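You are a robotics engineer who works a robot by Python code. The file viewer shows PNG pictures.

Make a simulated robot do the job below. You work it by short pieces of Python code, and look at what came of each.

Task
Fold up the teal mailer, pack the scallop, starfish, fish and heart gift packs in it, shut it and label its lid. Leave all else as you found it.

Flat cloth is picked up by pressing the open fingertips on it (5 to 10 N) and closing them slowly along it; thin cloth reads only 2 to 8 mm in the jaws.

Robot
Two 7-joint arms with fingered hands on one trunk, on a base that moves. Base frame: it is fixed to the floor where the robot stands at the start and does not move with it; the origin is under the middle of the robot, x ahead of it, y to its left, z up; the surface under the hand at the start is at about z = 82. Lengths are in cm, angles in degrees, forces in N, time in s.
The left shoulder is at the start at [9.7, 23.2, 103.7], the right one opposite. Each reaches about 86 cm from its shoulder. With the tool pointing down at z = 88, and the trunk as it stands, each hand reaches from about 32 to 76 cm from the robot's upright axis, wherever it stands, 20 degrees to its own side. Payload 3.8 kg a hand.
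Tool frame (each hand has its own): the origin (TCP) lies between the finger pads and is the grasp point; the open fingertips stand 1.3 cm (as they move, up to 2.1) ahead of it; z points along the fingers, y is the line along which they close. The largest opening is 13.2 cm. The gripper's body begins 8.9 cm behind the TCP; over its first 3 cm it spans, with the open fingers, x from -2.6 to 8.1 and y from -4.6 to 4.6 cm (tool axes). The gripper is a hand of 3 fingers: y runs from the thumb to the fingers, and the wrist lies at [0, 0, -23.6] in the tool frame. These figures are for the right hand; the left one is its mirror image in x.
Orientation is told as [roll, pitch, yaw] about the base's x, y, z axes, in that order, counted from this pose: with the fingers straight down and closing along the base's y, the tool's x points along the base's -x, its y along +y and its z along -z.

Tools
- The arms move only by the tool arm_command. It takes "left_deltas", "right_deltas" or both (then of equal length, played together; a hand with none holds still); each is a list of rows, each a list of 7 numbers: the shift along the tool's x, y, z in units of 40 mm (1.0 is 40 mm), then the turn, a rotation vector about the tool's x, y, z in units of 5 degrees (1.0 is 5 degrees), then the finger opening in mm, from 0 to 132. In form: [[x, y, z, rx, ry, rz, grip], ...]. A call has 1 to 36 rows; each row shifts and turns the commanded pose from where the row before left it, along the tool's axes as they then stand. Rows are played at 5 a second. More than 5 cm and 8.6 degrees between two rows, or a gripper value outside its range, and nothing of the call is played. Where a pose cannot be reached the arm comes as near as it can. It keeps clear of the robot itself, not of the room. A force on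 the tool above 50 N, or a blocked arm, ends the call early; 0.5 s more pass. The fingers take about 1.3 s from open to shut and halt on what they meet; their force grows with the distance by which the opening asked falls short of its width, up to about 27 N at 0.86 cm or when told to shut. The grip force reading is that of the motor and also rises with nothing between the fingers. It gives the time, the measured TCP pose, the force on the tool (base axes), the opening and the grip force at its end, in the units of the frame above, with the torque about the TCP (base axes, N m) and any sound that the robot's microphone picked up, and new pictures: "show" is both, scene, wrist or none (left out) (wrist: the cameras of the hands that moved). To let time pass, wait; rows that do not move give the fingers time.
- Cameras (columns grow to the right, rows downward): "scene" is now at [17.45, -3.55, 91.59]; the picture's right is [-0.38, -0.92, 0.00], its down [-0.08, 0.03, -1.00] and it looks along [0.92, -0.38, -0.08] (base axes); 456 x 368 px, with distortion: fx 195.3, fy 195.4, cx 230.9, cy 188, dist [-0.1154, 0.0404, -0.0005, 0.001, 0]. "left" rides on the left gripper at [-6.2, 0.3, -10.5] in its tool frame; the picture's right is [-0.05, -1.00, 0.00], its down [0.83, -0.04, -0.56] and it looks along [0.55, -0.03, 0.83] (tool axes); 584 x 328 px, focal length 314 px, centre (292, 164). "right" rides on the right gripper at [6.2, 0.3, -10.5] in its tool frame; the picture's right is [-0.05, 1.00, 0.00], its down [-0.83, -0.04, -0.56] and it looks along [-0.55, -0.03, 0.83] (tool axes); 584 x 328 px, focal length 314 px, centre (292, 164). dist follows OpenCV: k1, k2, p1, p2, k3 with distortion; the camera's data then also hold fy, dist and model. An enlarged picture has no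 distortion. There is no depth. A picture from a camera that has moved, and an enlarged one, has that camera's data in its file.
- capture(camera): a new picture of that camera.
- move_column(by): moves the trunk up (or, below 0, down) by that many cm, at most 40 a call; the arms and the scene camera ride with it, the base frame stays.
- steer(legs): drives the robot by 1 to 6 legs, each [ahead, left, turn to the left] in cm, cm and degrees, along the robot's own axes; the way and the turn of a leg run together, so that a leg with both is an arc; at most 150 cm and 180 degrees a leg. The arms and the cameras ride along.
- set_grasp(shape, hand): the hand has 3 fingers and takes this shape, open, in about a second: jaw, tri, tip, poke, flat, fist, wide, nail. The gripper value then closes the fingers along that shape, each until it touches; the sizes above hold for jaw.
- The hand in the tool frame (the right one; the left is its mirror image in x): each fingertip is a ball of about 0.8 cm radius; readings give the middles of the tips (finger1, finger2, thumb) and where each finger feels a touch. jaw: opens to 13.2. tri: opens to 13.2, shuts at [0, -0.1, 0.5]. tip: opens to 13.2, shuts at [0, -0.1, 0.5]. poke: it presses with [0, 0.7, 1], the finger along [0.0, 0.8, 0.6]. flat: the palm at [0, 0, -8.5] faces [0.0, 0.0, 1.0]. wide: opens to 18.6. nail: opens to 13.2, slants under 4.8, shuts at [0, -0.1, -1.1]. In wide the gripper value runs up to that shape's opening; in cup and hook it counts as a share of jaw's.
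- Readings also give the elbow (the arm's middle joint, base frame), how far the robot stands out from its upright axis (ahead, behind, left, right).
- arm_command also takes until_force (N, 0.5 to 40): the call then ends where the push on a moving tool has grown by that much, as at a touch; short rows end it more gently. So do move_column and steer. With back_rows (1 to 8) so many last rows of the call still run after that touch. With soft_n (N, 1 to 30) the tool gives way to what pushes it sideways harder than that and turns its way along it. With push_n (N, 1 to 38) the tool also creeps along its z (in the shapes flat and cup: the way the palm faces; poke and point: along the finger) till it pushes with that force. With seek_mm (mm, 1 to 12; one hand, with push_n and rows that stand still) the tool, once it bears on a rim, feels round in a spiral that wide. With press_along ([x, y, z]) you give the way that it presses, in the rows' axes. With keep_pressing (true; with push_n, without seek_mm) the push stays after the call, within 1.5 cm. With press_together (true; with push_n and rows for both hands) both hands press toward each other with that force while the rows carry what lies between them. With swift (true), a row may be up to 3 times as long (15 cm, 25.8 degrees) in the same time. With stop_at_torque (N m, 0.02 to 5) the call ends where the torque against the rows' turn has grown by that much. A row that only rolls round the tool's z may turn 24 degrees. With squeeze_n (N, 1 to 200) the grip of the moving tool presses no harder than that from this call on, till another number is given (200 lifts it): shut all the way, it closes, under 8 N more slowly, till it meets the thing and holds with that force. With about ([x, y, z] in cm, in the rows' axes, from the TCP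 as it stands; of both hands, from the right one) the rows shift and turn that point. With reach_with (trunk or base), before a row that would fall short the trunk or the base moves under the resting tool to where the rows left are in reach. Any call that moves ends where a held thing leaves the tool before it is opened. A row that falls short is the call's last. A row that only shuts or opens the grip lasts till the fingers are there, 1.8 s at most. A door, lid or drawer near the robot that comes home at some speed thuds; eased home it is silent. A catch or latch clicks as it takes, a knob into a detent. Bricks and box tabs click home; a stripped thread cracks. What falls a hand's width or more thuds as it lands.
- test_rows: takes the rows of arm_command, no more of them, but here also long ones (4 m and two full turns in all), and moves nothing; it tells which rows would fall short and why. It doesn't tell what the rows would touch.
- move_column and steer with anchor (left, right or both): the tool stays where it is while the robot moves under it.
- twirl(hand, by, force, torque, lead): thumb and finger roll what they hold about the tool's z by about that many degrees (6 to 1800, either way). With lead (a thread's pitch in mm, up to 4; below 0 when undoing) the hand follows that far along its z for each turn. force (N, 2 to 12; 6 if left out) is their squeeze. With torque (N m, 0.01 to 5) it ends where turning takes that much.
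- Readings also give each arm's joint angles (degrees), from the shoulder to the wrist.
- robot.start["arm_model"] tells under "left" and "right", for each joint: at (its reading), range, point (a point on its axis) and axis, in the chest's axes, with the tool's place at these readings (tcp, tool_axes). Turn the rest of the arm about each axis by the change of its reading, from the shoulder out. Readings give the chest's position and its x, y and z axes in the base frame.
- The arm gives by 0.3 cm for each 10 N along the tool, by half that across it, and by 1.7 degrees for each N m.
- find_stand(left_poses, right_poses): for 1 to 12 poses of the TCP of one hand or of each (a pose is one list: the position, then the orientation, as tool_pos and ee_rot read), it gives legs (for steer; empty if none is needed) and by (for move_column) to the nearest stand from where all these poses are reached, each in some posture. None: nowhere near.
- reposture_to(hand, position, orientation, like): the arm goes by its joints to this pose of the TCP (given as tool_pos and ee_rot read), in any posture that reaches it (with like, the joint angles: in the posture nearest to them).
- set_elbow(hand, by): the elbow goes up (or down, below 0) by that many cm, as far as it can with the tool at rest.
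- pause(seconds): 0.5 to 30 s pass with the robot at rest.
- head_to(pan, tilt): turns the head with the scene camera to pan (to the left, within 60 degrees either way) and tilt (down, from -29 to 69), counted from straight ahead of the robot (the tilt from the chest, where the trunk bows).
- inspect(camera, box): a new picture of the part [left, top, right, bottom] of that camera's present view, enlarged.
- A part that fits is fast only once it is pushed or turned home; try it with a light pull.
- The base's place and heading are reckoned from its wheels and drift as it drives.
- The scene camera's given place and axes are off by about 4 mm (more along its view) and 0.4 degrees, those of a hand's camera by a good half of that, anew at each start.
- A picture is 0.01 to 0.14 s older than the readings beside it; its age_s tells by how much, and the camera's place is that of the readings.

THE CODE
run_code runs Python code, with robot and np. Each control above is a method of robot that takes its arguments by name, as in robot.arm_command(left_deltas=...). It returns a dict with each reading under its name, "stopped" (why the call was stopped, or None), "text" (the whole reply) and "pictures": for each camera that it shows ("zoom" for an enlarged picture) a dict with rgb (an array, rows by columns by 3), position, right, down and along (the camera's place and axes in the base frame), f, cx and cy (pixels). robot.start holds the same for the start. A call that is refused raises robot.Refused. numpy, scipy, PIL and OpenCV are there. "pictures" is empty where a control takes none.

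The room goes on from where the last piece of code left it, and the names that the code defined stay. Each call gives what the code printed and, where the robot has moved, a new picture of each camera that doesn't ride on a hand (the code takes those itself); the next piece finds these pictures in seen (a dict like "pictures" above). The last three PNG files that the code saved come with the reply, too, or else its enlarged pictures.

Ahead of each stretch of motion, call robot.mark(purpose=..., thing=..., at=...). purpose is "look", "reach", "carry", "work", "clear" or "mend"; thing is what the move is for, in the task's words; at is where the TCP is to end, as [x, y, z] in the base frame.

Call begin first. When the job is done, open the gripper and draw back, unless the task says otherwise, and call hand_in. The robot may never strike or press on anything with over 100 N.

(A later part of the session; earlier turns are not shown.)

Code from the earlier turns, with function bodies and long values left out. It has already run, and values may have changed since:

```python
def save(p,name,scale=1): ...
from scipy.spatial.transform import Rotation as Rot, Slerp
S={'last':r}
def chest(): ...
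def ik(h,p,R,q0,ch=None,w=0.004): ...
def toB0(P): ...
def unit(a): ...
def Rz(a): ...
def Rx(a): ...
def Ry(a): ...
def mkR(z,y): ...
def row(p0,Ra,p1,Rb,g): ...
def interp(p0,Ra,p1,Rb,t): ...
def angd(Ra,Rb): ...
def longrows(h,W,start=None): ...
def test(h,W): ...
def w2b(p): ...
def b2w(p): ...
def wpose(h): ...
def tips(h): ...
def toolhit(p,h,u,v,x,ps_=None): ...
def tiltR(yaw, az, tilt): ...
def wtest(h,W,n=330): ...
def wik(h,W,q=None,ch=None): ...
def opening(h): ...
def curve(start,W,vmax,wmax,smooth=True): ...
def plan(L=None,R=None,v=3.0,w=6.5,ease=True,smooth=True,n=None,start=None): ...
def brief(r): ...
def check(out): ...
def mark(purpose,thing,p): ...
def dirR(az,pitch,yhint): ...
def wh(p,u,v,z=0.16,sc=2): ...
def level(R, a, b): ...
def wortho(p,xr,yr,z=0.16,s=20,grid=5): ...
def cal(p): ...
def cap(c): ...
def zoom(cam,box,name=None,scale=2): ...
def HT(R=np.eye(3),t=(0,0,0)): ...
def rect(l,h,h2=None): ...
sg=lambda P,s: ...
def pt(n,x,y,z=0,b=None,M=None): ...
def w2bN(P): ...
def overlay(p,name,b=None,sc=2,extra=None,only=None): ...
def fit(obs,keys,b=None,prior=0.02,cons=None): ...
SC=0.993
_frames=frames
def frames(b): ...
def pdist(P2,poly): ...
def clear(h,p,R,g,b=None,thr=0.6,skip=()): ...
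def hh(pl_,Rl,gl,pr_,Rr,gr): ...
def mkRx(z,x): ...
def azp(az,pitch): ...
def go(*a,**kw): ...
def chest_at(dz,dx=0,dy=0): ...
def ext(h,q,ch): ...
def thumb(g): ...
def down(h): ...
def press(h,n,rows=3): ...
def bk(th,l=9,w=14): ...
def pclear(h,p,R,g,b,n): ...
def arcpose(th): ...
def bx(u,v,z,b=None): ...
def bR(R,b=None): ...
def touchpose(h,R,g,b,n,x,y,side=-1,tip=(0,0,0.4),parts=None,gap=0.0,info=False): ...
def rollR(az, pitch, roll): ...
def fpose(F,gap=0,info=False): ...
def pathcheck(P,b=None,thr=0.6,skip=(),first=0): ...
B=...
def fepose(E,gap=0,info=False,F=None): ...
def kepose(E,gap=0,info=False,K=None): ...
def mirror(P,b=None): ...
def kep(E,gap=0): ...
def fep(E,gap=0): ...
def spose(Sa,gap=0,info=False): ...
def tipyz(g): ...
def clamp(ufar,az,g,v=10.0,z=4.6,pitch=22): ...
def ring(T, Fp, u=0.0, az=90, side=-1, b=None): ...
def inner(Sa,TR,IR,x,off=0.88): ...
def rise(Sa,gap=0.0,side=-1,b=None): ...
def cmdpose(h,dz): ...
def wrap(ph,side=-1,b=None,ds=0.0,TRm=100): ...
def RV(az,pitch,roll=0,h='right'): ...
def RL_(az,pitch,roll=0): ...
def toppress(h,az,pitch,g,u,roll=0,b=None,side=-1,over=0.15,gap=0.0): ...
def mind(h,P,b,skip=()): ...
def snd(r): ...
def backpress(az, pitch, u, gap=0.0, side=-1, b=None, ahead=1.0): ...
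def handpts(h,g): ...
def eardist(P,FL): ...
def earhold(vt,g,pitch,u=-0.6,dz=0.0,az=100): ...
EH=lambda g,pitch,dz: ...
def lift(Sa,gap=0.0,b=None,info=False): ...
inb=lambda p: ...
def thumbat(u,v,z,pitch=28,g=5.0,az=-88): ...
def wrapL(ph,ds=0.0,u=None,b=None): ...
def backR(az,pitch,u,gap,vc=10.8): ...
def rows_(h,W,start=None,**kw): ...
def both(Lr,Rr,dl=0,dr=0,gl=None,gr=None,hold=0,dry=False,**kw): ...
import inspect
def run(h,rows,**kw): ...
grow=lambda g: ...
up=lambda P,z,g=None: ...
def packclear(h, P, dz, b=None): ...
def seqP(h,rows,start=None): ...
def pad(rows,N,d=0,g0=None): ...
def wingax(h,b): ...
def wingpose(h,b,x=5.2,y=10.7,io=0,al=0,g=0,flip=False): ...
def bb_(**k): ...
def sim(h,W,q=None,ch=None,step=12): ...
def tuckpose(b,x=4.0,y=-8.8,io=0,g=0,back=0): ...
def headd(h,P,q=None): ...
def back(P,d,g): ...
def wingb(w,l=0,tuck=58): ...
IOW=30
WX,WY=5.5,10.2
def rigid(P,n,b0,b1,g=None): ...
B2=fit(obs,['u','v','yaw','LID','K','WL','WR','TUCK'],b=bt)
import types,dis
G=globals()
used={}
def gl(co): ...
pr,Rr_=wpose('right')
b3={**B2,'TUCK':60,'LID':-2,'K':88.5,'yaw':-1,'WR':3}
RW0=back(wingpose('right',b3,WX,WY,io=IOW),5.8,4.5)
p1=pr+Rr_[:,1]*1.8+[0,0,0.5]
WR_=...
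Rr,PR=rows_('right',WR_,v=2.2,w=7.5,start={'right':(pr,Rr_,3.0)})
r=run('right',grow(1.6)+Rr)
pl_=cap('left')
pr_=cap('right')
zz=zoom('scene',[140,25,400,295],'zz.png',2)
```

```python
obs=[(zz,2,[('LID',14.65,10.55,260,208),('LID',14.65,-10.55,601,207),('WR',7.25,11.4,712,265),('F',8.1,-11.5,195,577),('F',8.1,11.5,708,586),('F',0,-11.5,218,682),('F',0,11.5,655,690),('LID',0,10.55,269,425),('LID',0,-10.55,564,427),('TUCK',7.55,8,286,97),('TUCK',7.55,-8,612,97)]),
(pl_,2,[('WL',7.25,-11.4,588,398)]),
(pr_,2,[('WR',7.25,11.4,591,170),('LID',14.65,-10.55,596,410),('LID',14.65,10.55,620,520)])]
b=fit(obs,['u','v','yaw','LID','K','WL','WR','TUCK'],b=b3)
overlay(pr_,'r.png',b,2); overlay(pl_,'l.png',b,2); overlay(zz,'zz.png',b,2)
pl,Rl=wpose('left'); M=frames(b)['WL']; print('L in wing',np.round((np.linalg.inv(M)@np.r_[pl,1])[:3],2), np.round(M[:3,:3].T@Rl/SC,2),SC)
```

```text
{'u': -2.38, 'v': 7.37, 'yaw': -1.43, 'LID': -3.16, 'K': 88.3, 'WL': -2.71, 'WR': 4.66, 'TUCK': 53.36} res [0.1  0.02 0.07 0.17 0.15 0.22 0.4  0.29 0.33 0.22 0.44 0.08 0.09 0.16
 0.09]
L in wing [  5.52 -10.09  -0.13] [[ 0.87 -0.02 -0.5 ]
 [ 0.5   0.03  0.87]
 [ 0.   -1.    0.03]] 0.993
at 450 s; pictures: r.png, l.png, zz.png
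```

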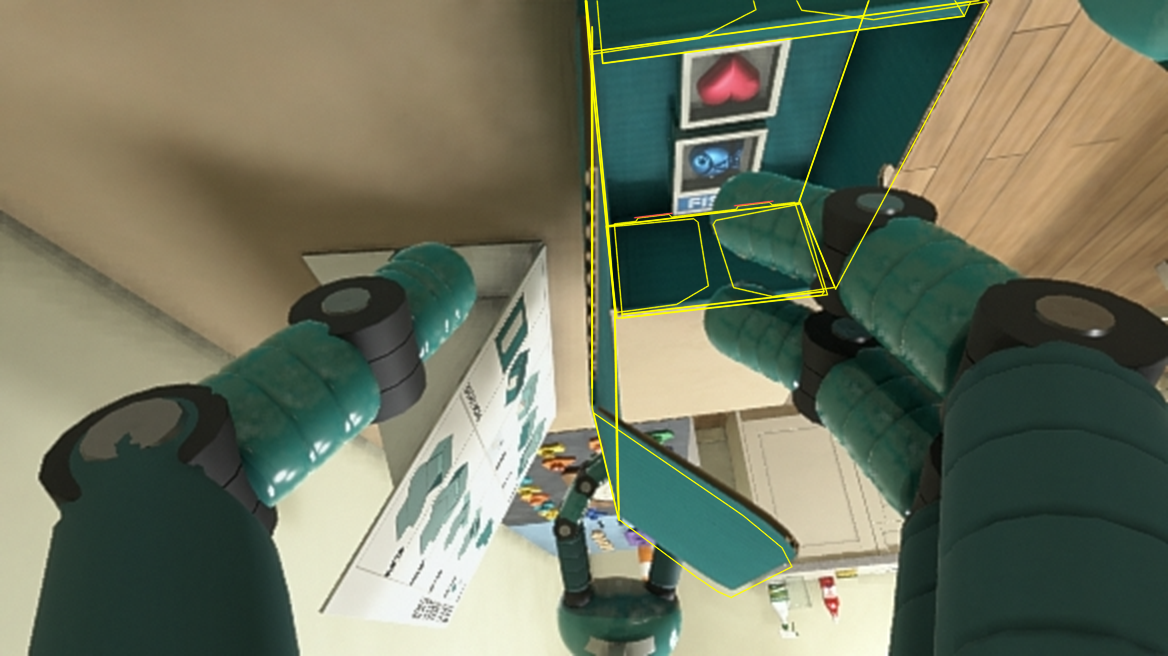

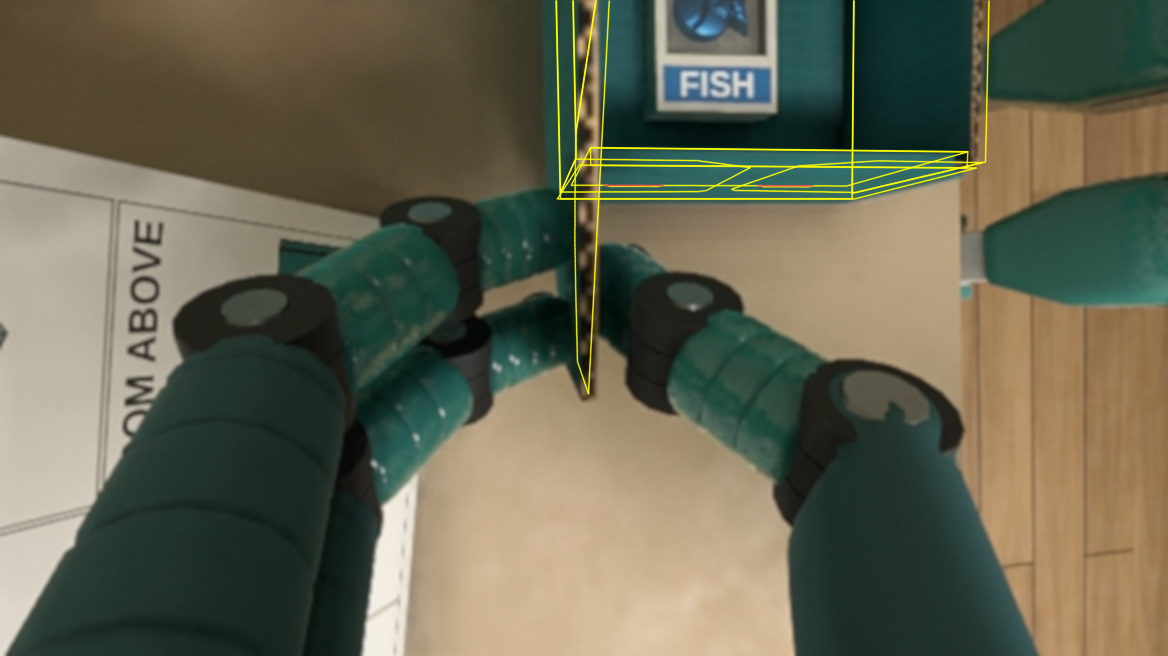

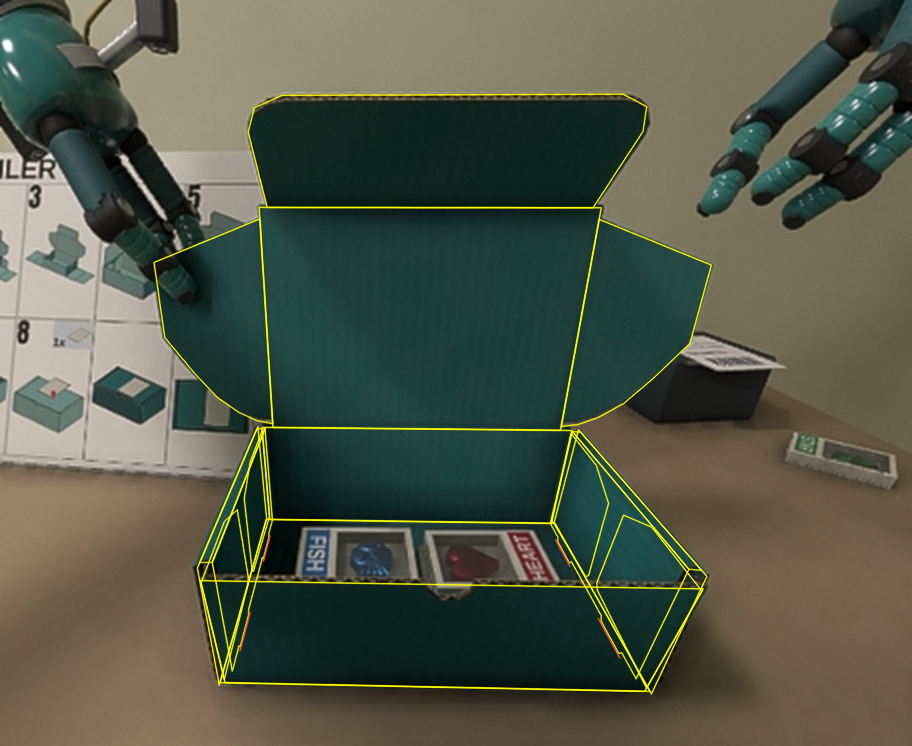

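```python
B.update(b); B['TUCK']=55
Rg=wingpose('right',B,WX,10.1,io=31,g=3.0)
P=go(R=[back(Rg,3,3.8),Rg],v=1.8,dry=True); bad=pathcheck(P,thr=0.6)
if not bad:
    mark('reach','teal mailer (right wing of the lid)',Rg[0])
    r=go(R=[back(Rg,3,3.8),Rg],v=1.8,quiet=True)
    r=run('right',grow(0)*2,squeeze_n=200); snd(r)
def torows(h,P,start=None):
    p,R=(start or wpose(h))[:2]; out=[]
    for q,Q,g in P: out.append(row(p,R,q,Q,g)); p,R=q,Q
    m=np.array(out); print(h,'rows',len(out),'max step',round(np.linalg.norm(m[:,:3],axis=1).max()*4,1),round(np.linalg.norm(m[:,3:6],axis=1).max()*5,1)); return out
ss=lambda x:(lambda t:t*t*(3-2*t))(np.clip(x,0,1))
def easeN(N):
    w=np.ones(N); w[0]=w[-1]=0.35; w[1]=w[-2]=0.7; return np.cumsum(w)/w.sum()
def foldpath(N=24,end=96,lead=10):
    out={'left':[],'right':[]}; bs=[]
    for s in easeN(N):
        k=ss((s-0.2)/0.8); kv=ss((s-0.2)/0.62)
        b={**B,'WL':B['WL']+(end-B['WL'])*s,'WR':B['WR']+(end-B['WR'])*s,'u':B['u']+(10.6-B['u'])*k,'v':B['v']+(2.0-B['v'])*kv,'yaw':B['yaw']*(1-kv)}; bs.append(b)
        for h,n in (('left','WL'),('right','WR')):
            P0=(*wpose(h),0.); p,_,_=rigid(P0,n,B,b); _,R,_=rigid(P0,n,B,{**b,n:b[n]+lead*min(1,s/0.2)})
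            out[h].append((p,R,0.))
    return out,bs
PP,bs=foldpath()
Lr=torows('left',PP['left']); Rr=torows('right',PP['right']); both(Lr,Rr,dry=True)
for i in (5,11,17,20,23): print(i,[ (np.round(PP[h][i][0],1).tolist(),clear(h,*PP[h][i],bs[i],2.0,('WL','WR','scallop','heart')),headd(h,PP[h][i])) for h in PP])
print(min(hh(*a,*c)[0] for a,c in zip(PP['left'],PP['right'])))
pr_=cap('right'); overlay(pr_,'r.png',B,2)
```

```text
rows 5 test: every row is in reach
right 
t=453.4 stopped=None
 L p=[6.93, 23.04, 18.28] z=[-0.14, -0.5, -0.86] y=[0.99, -0.09, -0.11] F=[0.1, -1.0, 1.1] open=0.00 gf=26.9
 R p=[5.38, -8.69, 18.43] z=[-0.02, 0.51, -0.86] y=[-0.99, 0.1, 0.09] F=[0.9, 1.3, -0.7] open=0.00 gf=27.8
  left_mean force: [0.56, -0.13, 0.88]
  left_touch: [[-1.24, 0.26, 0.52], [1.04, 0.12, 0.54], [-0.01, -0.21, 0.31]]
  right_mean force: [0.23, 0.0, 0.12]
  right_touch: [[1.14, 0.18, 0.4], [-1.2, 0.06, 0.44], [-0.06, -0.14, 0.32]]
  right joints allow a turn about the tool's z of: [310.0, -30.0]
left rows 24 max step 1.2 6.7
right rows 24 max step 1.0 6.4
rows 24 every row is in reach
left 
5 [([4.9, 22.8, 18.5], '', np.float64(23.4)), ([3.6, -8.2, 18.6], '', np.float64(25.8))]
11 [([6.6, 19.0, 18.6], '', np.float64(22.3)), ([6.0, -9.2, 18.7], '', np.float64(26.7))]
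17 [([11.4, 14.2, 18.8], '', np.float64(22.7)), ([11.4, -9.8, 18.8], 'TUCK:f2p+ 1.7', np.float64(26.3))]
20 [([13.3, 12.9, 18.8], '', np.float64(24.0)), ([13.3, -8.8, 18.9], 'TUCK:f2p+ 1.1', np.float64(25.8))]
23 [([13.7, 12.0, 18.8], 'TUCK:body+ 1.7', np.float64(24.8)), ([13.8, -8.0, 18.9], 'TUCK:f2p+ 0.6', np.float64(25.3))]
4.2
at 453 s; pictures: scene, r.png
```

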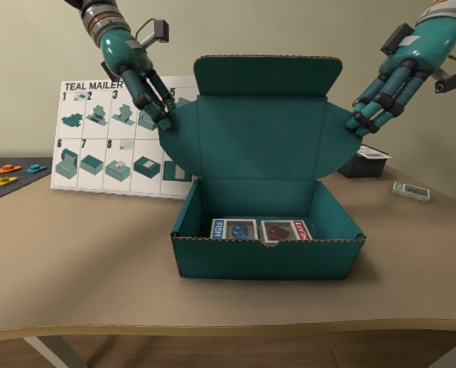

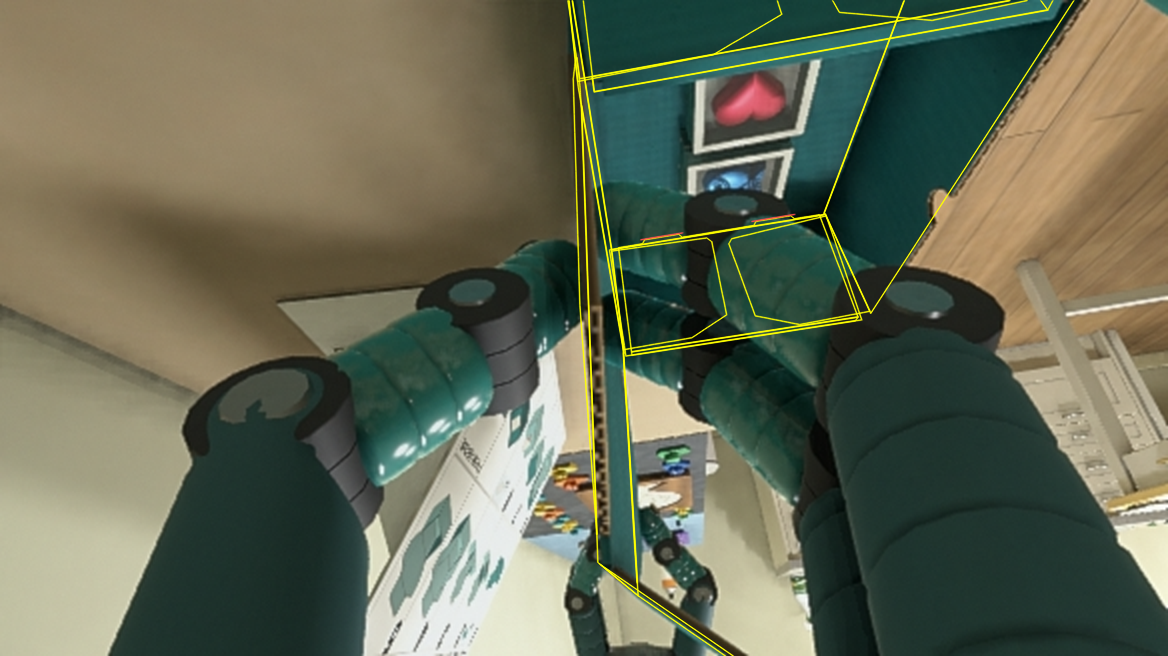

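```python
def foldpath(N=22,end=96,lead=10):
    out={'left':[],'right':[]}; bs=[]
    for s in easeN(N):
        k=ss((s-0.2)/0.8); kv=ss((s-0.2)/0.62)
        b={**B,'WL':B['WL']+(end-B['WL'])*s,'WR':B['WR']+(end-B['WR'])*s,'u':B['u']+(10.6-B['u'])*k,'v':B['v']+(2.0-B['v'])*kv,'yaw':B['yaw']*(1-kv)}; bs.append(b)
        for h,n in (('left','WL'),('right','WR')):
            P0=(*wpose(h),0.); p,R,_=rigid(P0,n,B,b)
            sg=np.sign(Rot.from_matrix(P0[1].T@rigid(P0,n,B,{**B,n:B[n]+10})[1]).as_rotvec()[2])
            out[h].append((p,R@Rz(sg*lead*min(1,s/0.25)),0.))
    return out,bs
PP,bs=foldpath()
Lr=torows('left',PP['left']); Rr=torows('right',PP['right'])
print([ (np.round(PP[h][-1][0],1).tolist(),clear(h,*PP[h][-1],bs[-1],2.0,('WL','WR','scallop','heart'))) for h in PP],min(hh(*a,*c)[0] for a,c in zip(PP['left'],PP['right'])))
mark('work','teal mailer (both wings of the lid)',PP['right'][-1][0])
r=both(Lr,Rr,until_force=20); snd(r)
bt=bs[-1]
pl_=cap('left'); overlay(pl_,'l.png',bt,2); pr_=cap('right'); overlay(pr_,'r.png',bt,2)
zz=zoom('scene',[190,60,370,250],'zz.png',2); overlay(zz,'zz.png',bt,2)
```

```text
left rows 22 max step 1.3 6.7
right rows 22 max step 1.0 6.3
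[([13.7, 12.0, 18.8], 'TUCK:thp+ 1.8'), ([13.8, -8.0, 18.9], 'TUCK:f2p+ 0.7')] 8.3
t=461.1 stopped=None
 L p=[13.45, 12.05, 18.89] z=[0.43, 0.02, -0.9] y=[-0.24, 0.97, -0.09] F=[-0.2, -2.1, 1.7] open=0.00 gf=26.8
 R p=[13.73, -7.9, 18.84] z=[0.44, -0.05, -0.9] y=[0.25, 0.96, 0.07] F=[-0.6, 2.4, -0.3] open=0.00 gf=27.6
  left_touch: [[-1.16, 0.01, 0.33], [1.24, 0.34, 0.47], [-0.15, -0.2, 0.39]]
  right_touch: [[0.94, -0.11, 0.43], [-1.36, 0.38, 0.57], [0.12, -0.25, 0.28]]
  left joints allow a turn about the tool's z of: [160.0, -180.0]
  right joints allow a turn about the tool's z of: [270.0, -150.0]
at 461 s; pictures: scene, l.png, r.png, zz.png
```

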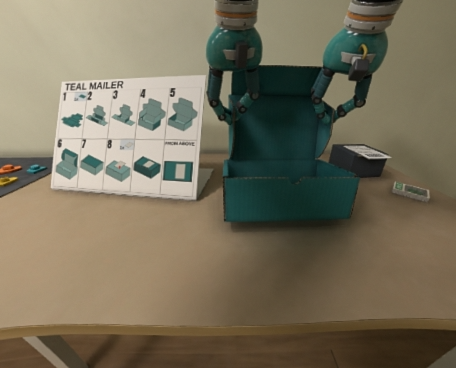

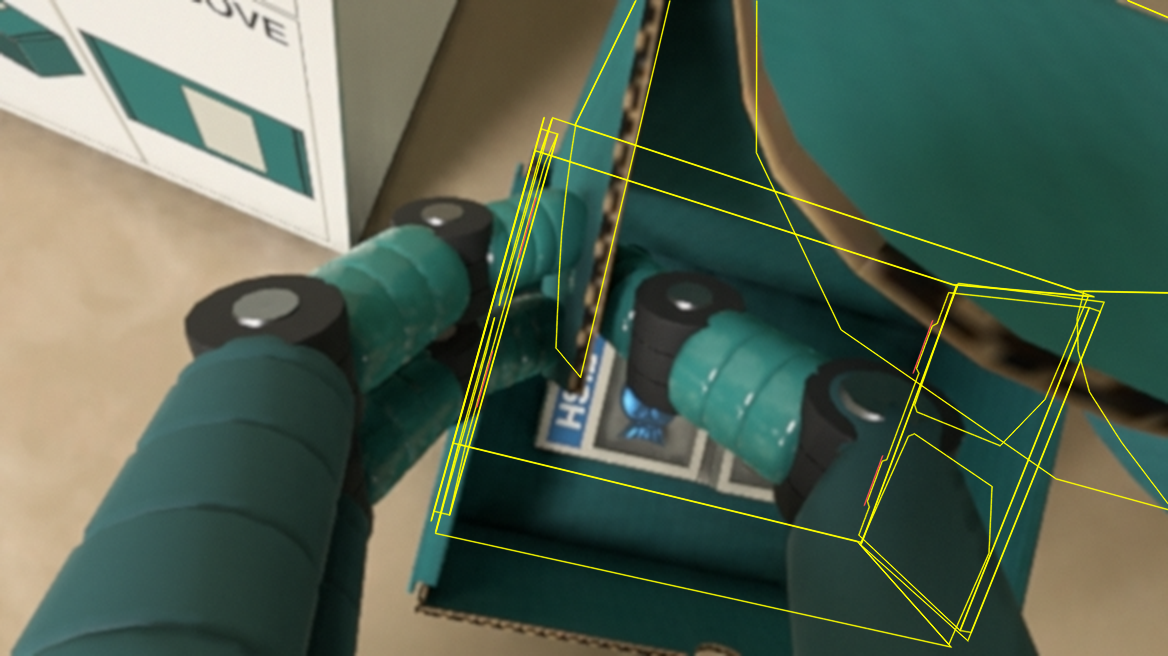

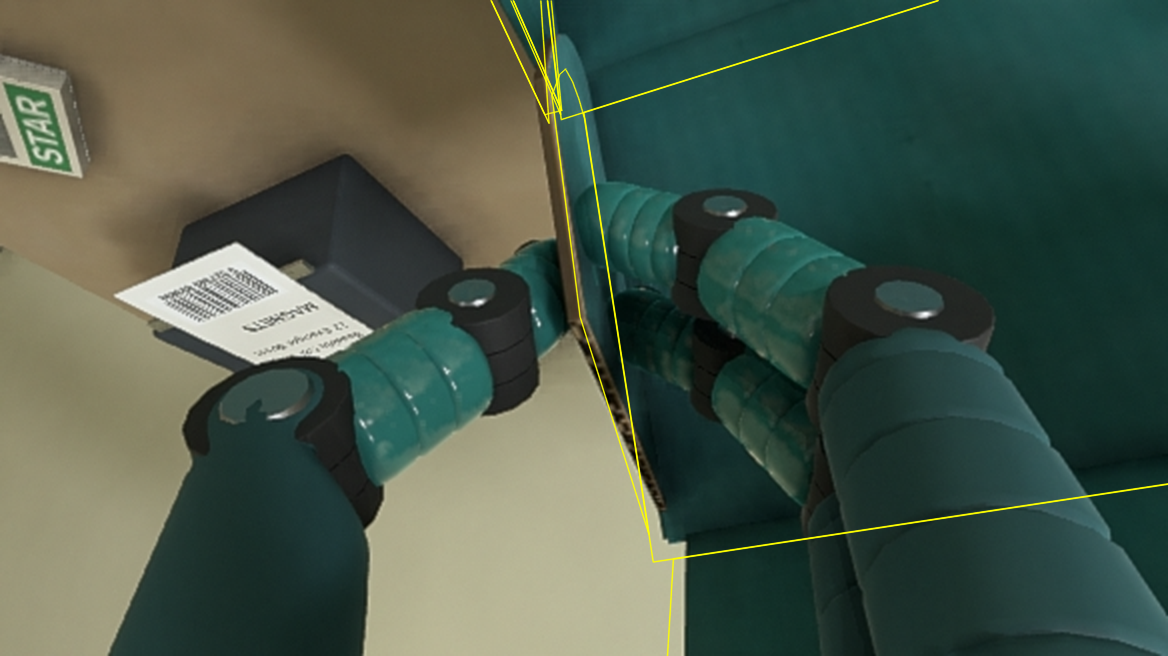

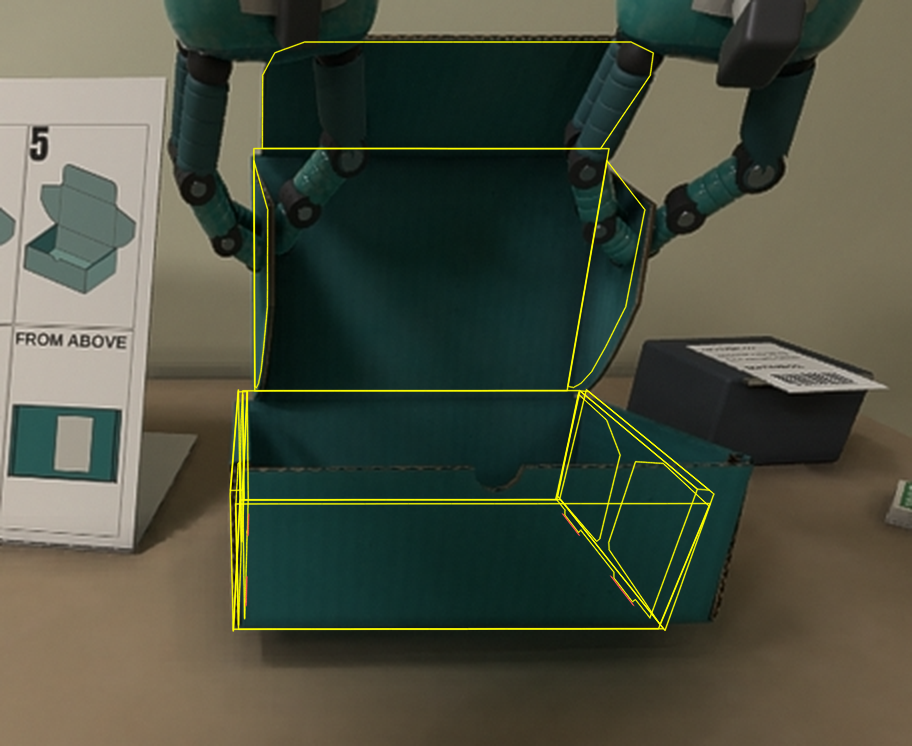

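```python
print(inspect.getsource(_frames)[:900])
save(zz,'zz.png',2); save(pl_,'l.png',2)
print(S['last']['left_wrist_torque'],S['last']['right_wrist_torque'])
```

```text
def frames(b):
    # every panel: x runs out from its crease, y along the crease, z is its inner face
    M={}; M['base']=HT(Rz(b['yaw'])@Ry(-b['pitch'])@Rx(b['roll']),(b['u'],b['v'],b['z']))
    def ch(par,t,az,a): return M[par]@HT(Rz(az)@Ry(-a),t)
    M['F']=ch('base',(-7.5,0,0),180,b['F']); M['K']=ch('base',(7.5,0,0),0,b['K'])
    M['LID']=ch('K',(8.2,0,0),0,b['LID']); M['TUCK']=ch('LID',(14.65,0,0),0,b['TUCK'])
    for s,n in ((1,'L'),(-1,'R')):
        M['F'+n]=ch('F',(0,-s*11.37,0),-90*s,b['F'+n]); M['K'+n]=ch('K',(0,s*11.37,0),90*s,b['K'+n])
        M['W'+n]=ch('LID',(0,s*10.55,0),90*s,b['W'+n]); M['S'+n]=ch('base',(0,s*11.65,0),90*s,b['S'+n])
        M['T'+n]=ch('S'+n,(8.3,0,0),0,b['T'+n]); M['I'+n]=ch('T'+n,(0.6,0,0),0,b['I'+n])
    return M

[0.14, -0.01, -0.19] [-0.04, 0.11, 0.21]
at 461 s; pictures: zz.png, l.png
```

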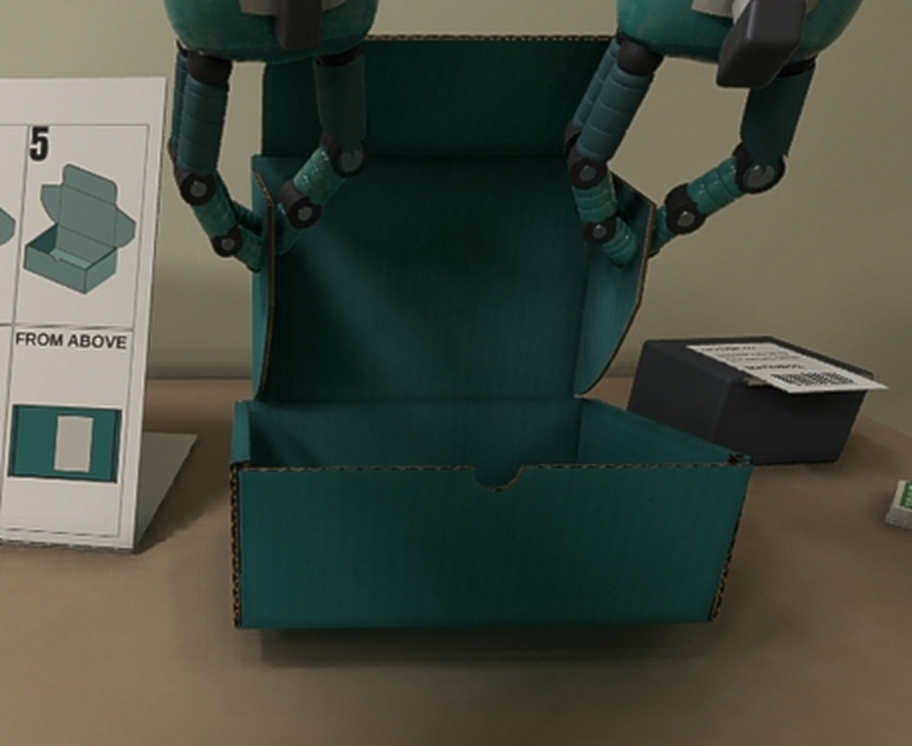

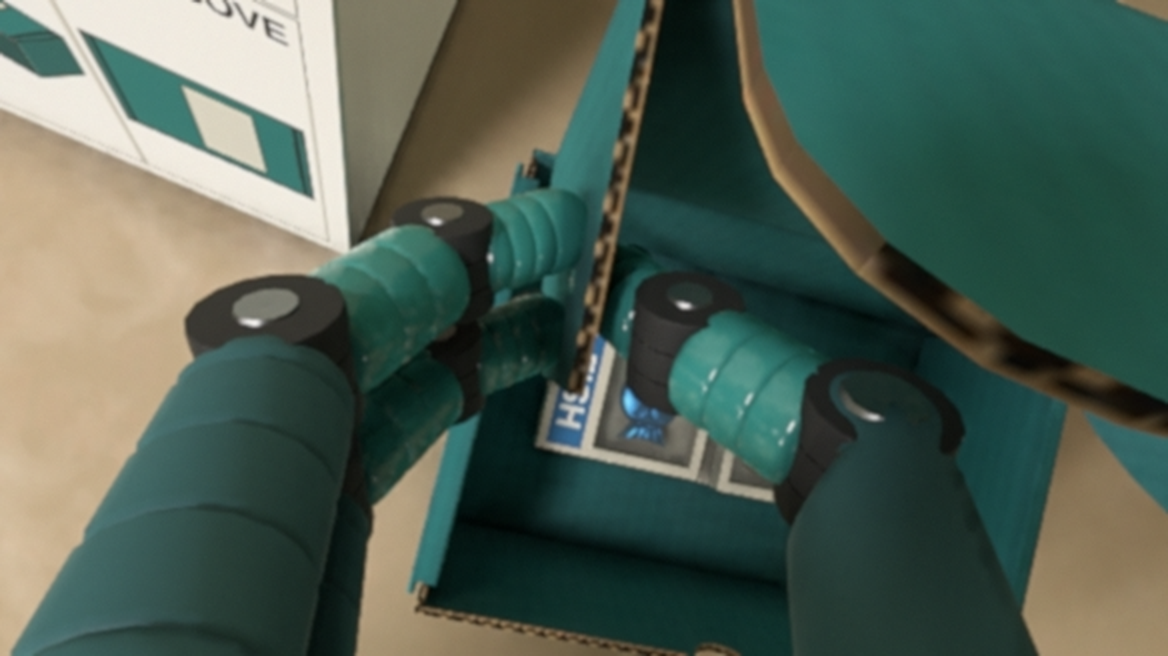

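```python
def backedge(c,M): return [3*(pt('base',7.5,0,M=M)[2]-0.2)]
obs=[(zz,2,[('LID',14.65,10.55,252,157),('WL',7.25,-11.4,272,203),('WR',7.25,11.4,653,205),('WR',7.25,6.5,638,309),('WL',7.25,-6.5,272,305),('F',8.1,-11.5,231,466),('F',8.1,11.5,752,462),('F',0,-11.5,236,627),('F',0,11.5,716,621),('LID',0,10.55,255,400),('LID',0,-10.55,577,398)]),
(pl_,2,[('WL',7.25,-11.4,576,390),('F',8.1,-11.5,418,606),('TUCK',7.55,8,876,255),('K',8.2,11.37,531,168)]),
(pr_,2,[('WR',7.25,11.4,575,325),('LID',14.65,-10.55,668,540)])]
b=fit(obs,['u','v','z','pitch','yaw','LID','WL','WR','TUCK'],b={**bt,'pitch':-8,'z':1.2},cons=backedge)
overlay(pr_,'r.png',b,2); overlay(pl_,'l.png',b,2); overlay(zz,'zz.png',b,2)
for h,n in (('left','WL'),('right','WR')):
    p,R=wpose(h); M=frames(b)[n]; print(h,np.round((np.linalg.inv(M)@np.r_[p,1])[:3],2), np.round(M[:3,:3].T@R/SC,2))
print(np.round([pt('LID',0,0,b=b),pt('LID',14.65,0,b=b),pt('base',7.5,0,b=b),pt('base',-7.5,0,b=b)],2))
```

```text
{'u': 7.5, 'v': 2.04, 'z': 1.52, 'pitch': -11.21, 'yaw': 0.65, 'LID': 0.53, 'WL': 97.89, 'WR': 93.17, 'TUCK': 58.42} res [0.17 0.12 0.22 0.48 0.24 0.07 0.16 0.22 0.44 0.34 0.41 0.21 0.29 1.31
 0.09 0.3  0.23]
left [  5.39 -10.04  -0.2 ] [[ 0.79  0.07 -0.61]
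 [ 0.6   0.14  0.79]
 [ 0.14 -0.99  0.07]]
right [ 5.31 10.    0.17] [[ 0.76 -0.19 -0.62]
 [-0.61  0.12 -0.78]
 [ 0.23  0.97 -0.02]]
[[16.63  2.15  8.01]
 [19.74  2.18 22.22]
 [14.81  2.12  0.07]
 [ 0.2   1.96  2.97]]
at 461 s; pictures: r.png, l.png, zz.png
```

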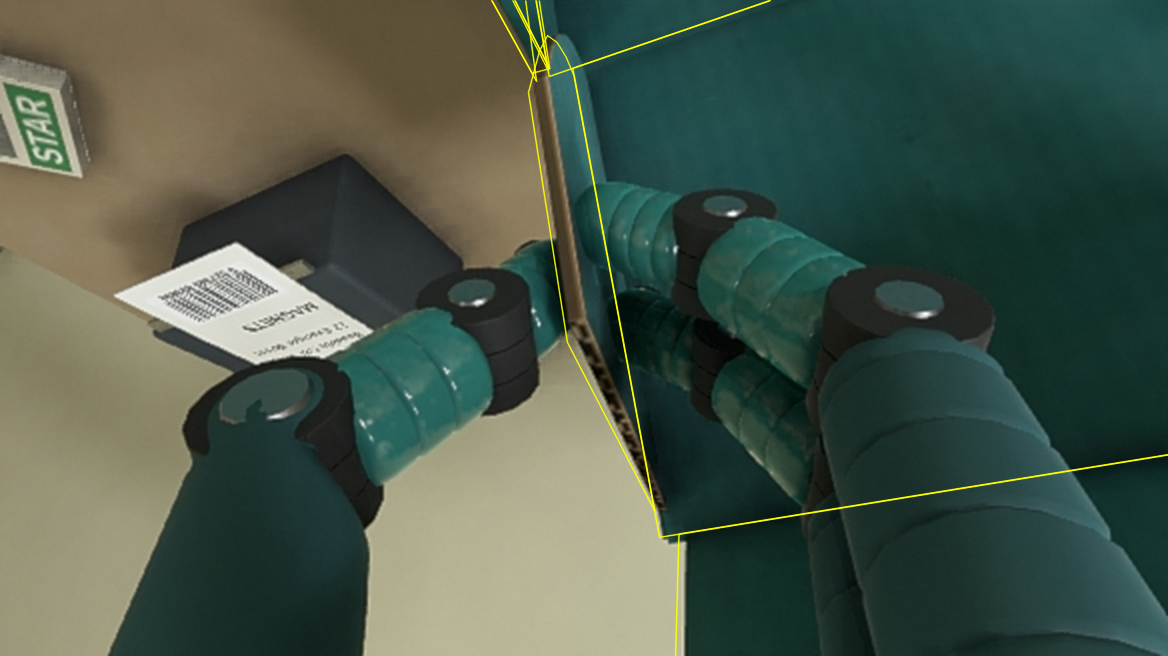

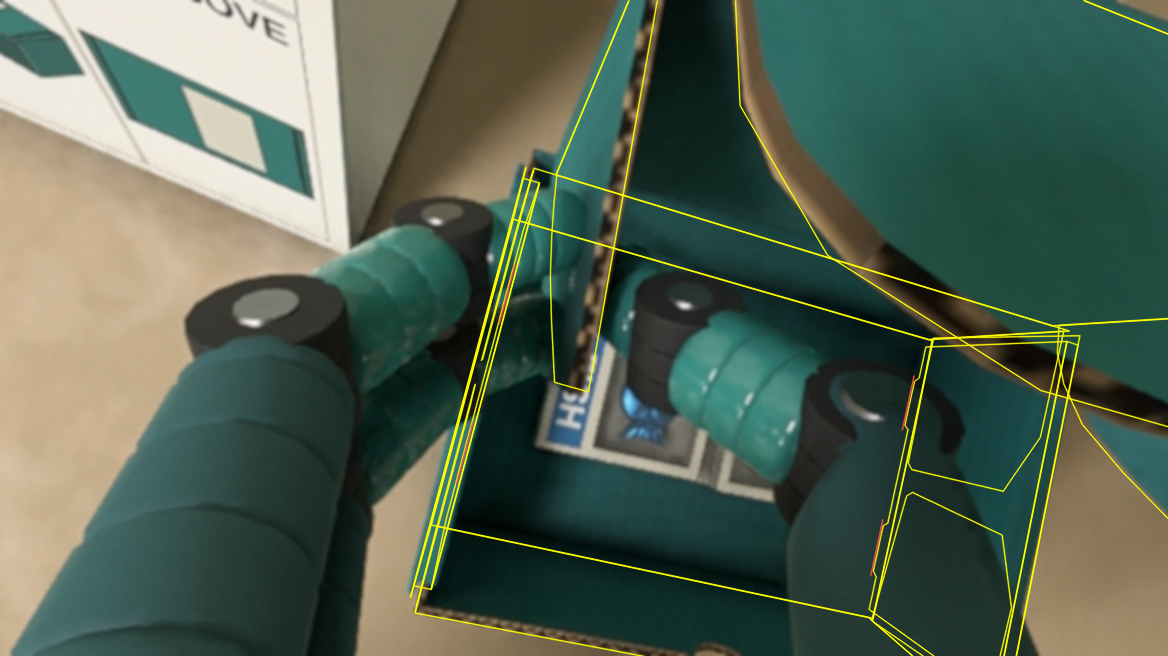

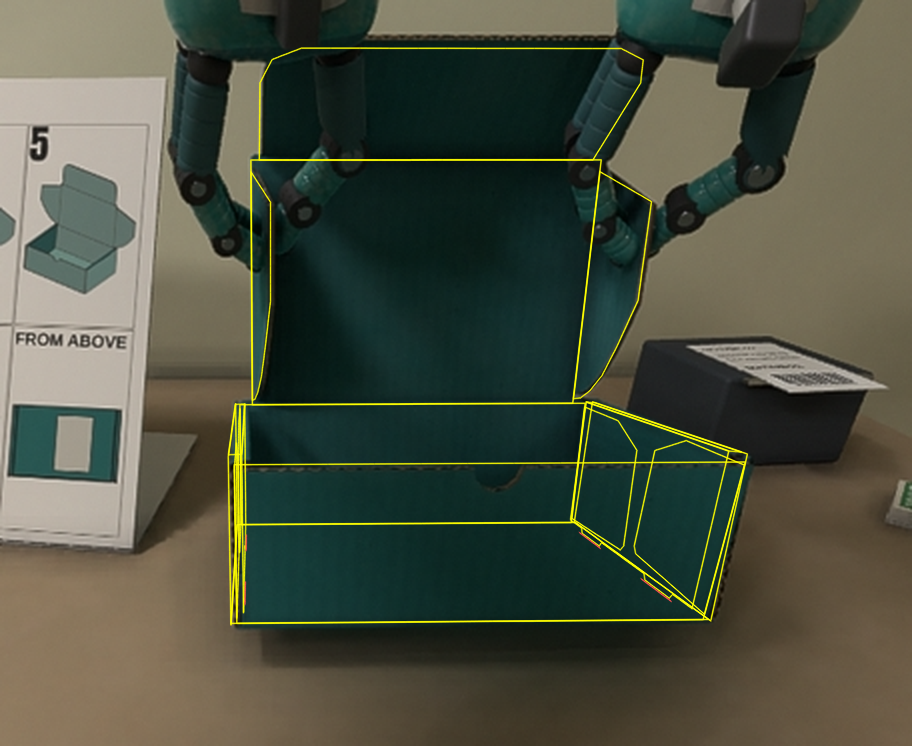

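```python
Bt=dict(b)
def tiltpath(ue=13.0,le=47.5,N1=7,N2=11):
    out={'left':[],'right':[]}; bs=[]; zs=[]
    for s in ss(np.arange(1,N1+1)/N1*0.85+0.075*0)/ss(0.85):
        pit=Bt['pitch']*(1-s); ub=14.81+(ue+7.45-14.81)*s
        b={**Bt,'pitch':pit,'u':ub-7.45*np.cos(np.radians(pit)),'z':0.07+0.1*s-7.45*np.sin(np.radians(pit))+0.45*np.sin(np.pi*s)**0.7 if s<1 else 0.17,'yaw':Bt['yaw']*(1-s)}; bs.append(b)
    b1=bs[-1]; w=np.ones(N2); w[0]=0.7; w[-1]=0.4; w[-2]=0.8
    for s in np.cumsum(w)/w.sum(): bs.append({**b1,'LID':b1['LID']+(le-b1['LID'])*s,'K':b1['K']+1.2*min(1,s*3),'z':0.17-0.1*min(1,s*3)})
    for b in bs:
        for h,n in (('left','WL'),('right','WR')): out[h].append(rigid((*wpose(h),0.),n,Bt,b))
    return out,bs
PP,bs=tiltpath()
Lr=torows('left',PP['left']); Rr=torows('right',PP['right']); both(Lr,Rr,dry=True)
for i in range(0,18,1): print(i,round(bs[i]['pitch'],1),round(bs[i]['LID'],1),[ (np.round(PP[h][i][0],1).tolist(),clear(h,*PP[h][i],bs[i],1.5,('WL','WR','scallop','heart','TUCK')),float(headd(h,PP[h][i]))) for h in PP])
for h in PP: wik(h,[PP[h][i] for i in (3,6,10,14,17)])
```

```text
left rows 18 max step 1.1 5.1
right rows 18 max step 1.1 5.1
rows 18 every row is in reach
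left 
0 -10.7 0.5 [([13.5, 12.0, 19.0], '', 24.2), ([13.8, -7.9, 18.9], '', 25.5)]
1 -9.4 0.5 [([13.8, 12.0, 19.1], '', 23.9), ([14.0, -7.9, 19.1], '', 25.5)]
2 -7.6 0.5 [([14.1, 12.0, 19.2], '', 23.5), ([14.3, -7.9, 19.2], '', 25.5)]
3 -5.5 0.5 [([14.5, 12.0, 19.2], '', 23.0), ([14.7, -7.9, 19.1], '', 25.5)]
4 -3.4 0.5 [([14.9, 12.0, 19.0], '', 22.4), ([15.1, -8.0, 19.0], '', 25.5)]
5 -1.4 0.5 [([15.3, 12.0, 18.7], '', 21.8), ([15.4, -8.0, 18.7], '', 25.6)]
6 -0.0 0.5 [([15.6, 12.0, 18.4], '', 21.3), ([15.6, -8.0, 18.3], '', 25.6)]
7 -0.0 3.9 [([14.9, 12.0, 18.0], '', 19.2), ([15.0, -8.0, 18.0], '', 23.8)]
8 -0.0 8.6 [([14.0, 12.0, 17.4], '', 16.2), ([14.1, -8.0, 17.4], '', 21.1)]
9 -0.0 13.3 [([13.2, 12.0, 16.8], '', 13.3), ([13.2, -8.0, 16.8], '', 18.7)]
10 -0.0 18.1 [([12.4, 12.0, 16.1], '', 10.7), ([12.5, -8.0, 16.1], '', 16.6)]
11 -0.0 22.8 [([11.8, 12.0, 15.4], '', 8.5), ([11.9, -8.0, 15.4], '', 14.9)]
12 -0.0 27.6 [([11.2, 12.0, 14.7], '', 6.7), ([11.3, -8.0, 14.7], '', 13.6)]
13 -0.0 32.3 [([10.7, 12.0, 13.9], '', 5.3), ([10.8, -8.0, 13.9], '', 12.6)]
14 -0.0 37.1 [([10.3, 12.0, 13.0], '', 4.5), ([10.4, -8.0, 13.1], '', 12.0)]
15 -0.0 41.8 [([9.9, 12.0, 12.2], 'SL:f2d+ 1.5 TL:f2d- 1.5', 4.4), ([10.0, -8.0, 12.2], '', 11.9)]
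16 -0.0 45.6 [([9.7, 12.0, 11.5], 'F:f2m+ 1.5 FL:f2d- 0.9 SL:f2m- 0.6 TL:f2d- 0.6 IL:f2d+ 0.7', 4.7), ([9.8, -8.0, 11.5], '', 12.2)]
17 -0.0 47.5 [([9.6, 12.0, 11.1], 'F:f2m+ 1.1 FL:f2d- 0.5 SL:f2m- 0.2 TL:f2m- 0.2 IL:f2d+ 0.3', 5.0), ([9.7, -8.0, 11.1], 'SR:thm- 1.3 TR:thm- 1.3 IR:thd+ 1.4', 12.5)]
   [14.5 12.  19.2] [ 111.   30.  -94.   75. -101.   67.   -1.] 0.0 0.0 elbow [-13.  36.  45.]
   [15.6 12.  18.4] [ 110.   30.  -96.   78. -109.   64.    4.] 0.0 0.0 elbow [-13.  37.  45.]
   [12.4 12.  16.1] [ 109.   31. -103.   97. -140.   70.   36.] 0.0 0.0 elbow [-13.  37.  43.]
   [10.3 12.  13. ] [ 112.   18. -124.  101. -157.   83.   66.] 0.0 0.0 elbow [-13.  30.  43.]
   [ 9.6 12.  11.1] [ 112.    6. -136.   96. -157.   91.   80.] 0.0 0.0 elbow [-14.  25.  40.]
   [14.7 -7.9 19.1] [ 73.  47. -43.  92.  50. -91. -26.] 0.0 0.0 elbow [-17. -27.  30.]
   [15.6 -8.  18.3] [ 72.  50. -47.  94.  47. -84. -22.] 0.0 0.0 elbow [-18. -28.  30.]
   [12.5 -8.  16.1] [ 59.  54. -49. 113.  21. -78.  -6.] 0.0 0.0 elbow [-22. -32.  26.]
   [10.4 -8.  13.1] [ 45.  51. -53. 117. -15. -71.   7.] 0.0 0.0 elbow [-27. -33.  20.]
   [ 9.7 -8.  11.1] [ 39.  48. -56. 113. -36. -67.  17.] 0.0 0.0 elbow [-29. -32.  17.]
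at 461 s; pictures: scene
```

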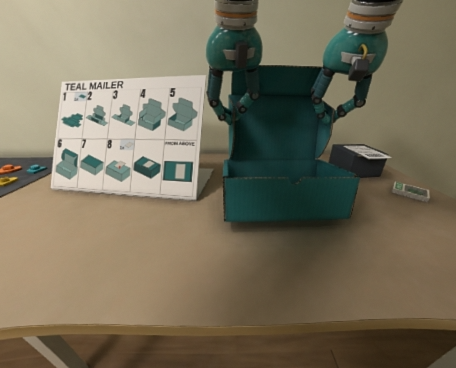

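```python
PP,bs=tiltpath(le=44,N1=6,N2=10)
Lr=torows('left',PP['left']); Rr=torows('right',PP['right'])
mark('work','teal mailer (lid, wings into the box)',PP['right'][-1][0])
r=both(Lr,Rr,until_force=15); snd(r); print(r['left_wrist_torque'],r['right_wrist_torque'])
bt=bs[-1]
pl_=cap('left'); overlay(pl_,'l.png',bt,2); pr_=cap('right'); overlay(pr_,'r.png',bt,2)
zz=zoom('scene',[190,60,370,250],'zz.png',2); overlay(zz,'zz.png',bt,2)
```

```text
left rows 16 max step 1.1 5.3
right rows 16 max step 1.1 5.3
t=466.6 stopped=None
 L p=[9.97, 12.16, 11.59] z=[0.99, 0.02, -0.15] y=[-0.06, 0.97, -0.24] F=[-0.4, -1.9, 1.7] open=0.00 gf=27.7
 R p=[9.77, -7.99, 11.74] z=[0.99, -0.06, -0.14] y=[0.09, 0.96, 0.25] F=[-0.3, 1.7, -2.1] open=0.00 gf=26.9
  left_touch: [[-1.08, 0.06, 0.47], [1.2, 0.29, 0.57], [-0.1, -0.2, 0.36]]
  right_touch: [[1.01, -0.06, 0.42], [-1.38, 0.4, 0.47], [0.11, -0.26, 0.27]]
  left joints allow a turn about the tool's z of: [260.0, -100.0]
  right joints allow a turn about the tool's z of: [170.0, -250.0]
[0.24, -0.02, -0.06] [-0.17, 0.14, 0.07]
at 467 s; pictures: scene, l.png, r.png, zz.png
```

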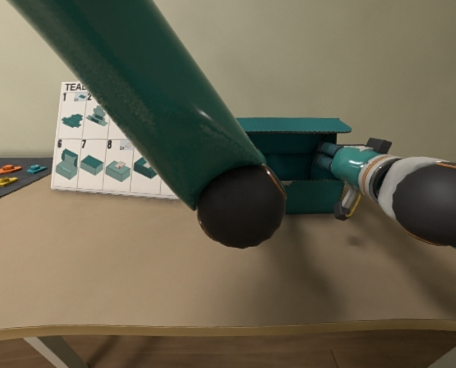

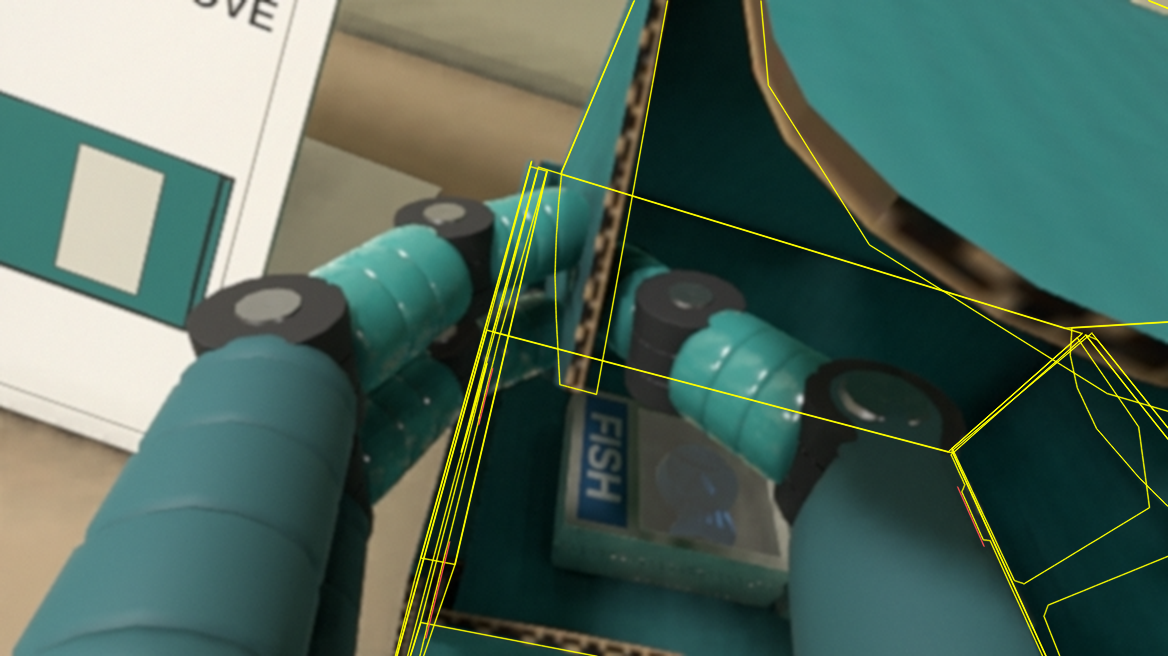

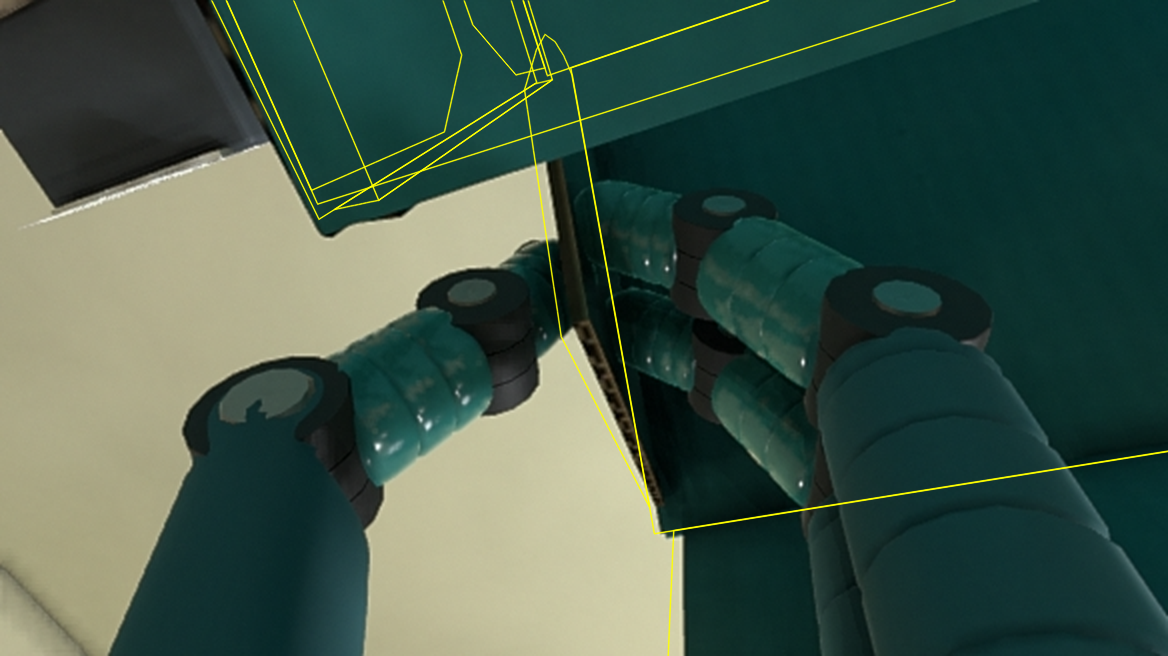

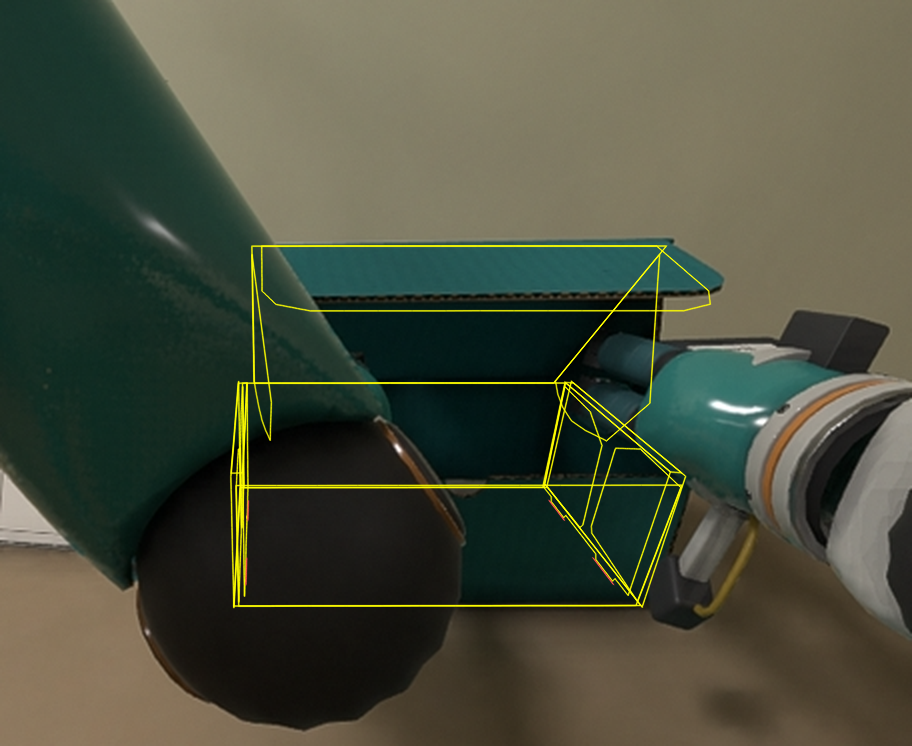

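```python
obs=[(zz,2,[('LID',14.65,-10.55,672,241),('TUCK',7.55,-8,697,294),('F',8.1,11.5,690,477)]),
(pl_,2,[('WL',7.25,-11.4,580,392),('K',8.2,11.37,533,163),('TUCK',7.55,8,890,207),('F',8.1,-11.4,412,610)]),
(pr_,2,[('WR',7.25,11.4,576,325),('LID',14.65,-10.55,666,537),('F',8.1,11.5,327,235)])]
b=fit(obs,['u','v','z','pitch','yaw','LID','WL','WR','TUCK'],b=bt,cons=lambda c,M:[0.3*c['pitch'],2*(c['z']-0.2)])
overlay(pr_,'r.png',b,2); overlay(pl_,'l.png',b,2); overlay(zz,'zz.png',b,2)
print(np.round([pt('LID',0,0,b=b),pt('LID',14.65,0,b=b),pt('TUCK',7.55,0,b=b),pt('F',8.1,0,b=b)],2))
```

```text
{'u': 12.82, 'v': 2.21, 'z': 0.21, 'pitch': -0.85, 'yaw': -1.59, 'LID': 44.84, 'WL': 98.19, 'WR': 93.44, 'TUCK': 54.22} res [0.36 0.57 0.48 0.21 0.25 1.19 0.3  0.28 0.15 0.08]
[[20.46  2.    8.24]
 [10.45  2.28 18.79]
 [ 3.02  2.48 17.79]
 [ 4.79  2.43  8.34]]
at 467 s; pictures: r.png, l.png, zz.png
```

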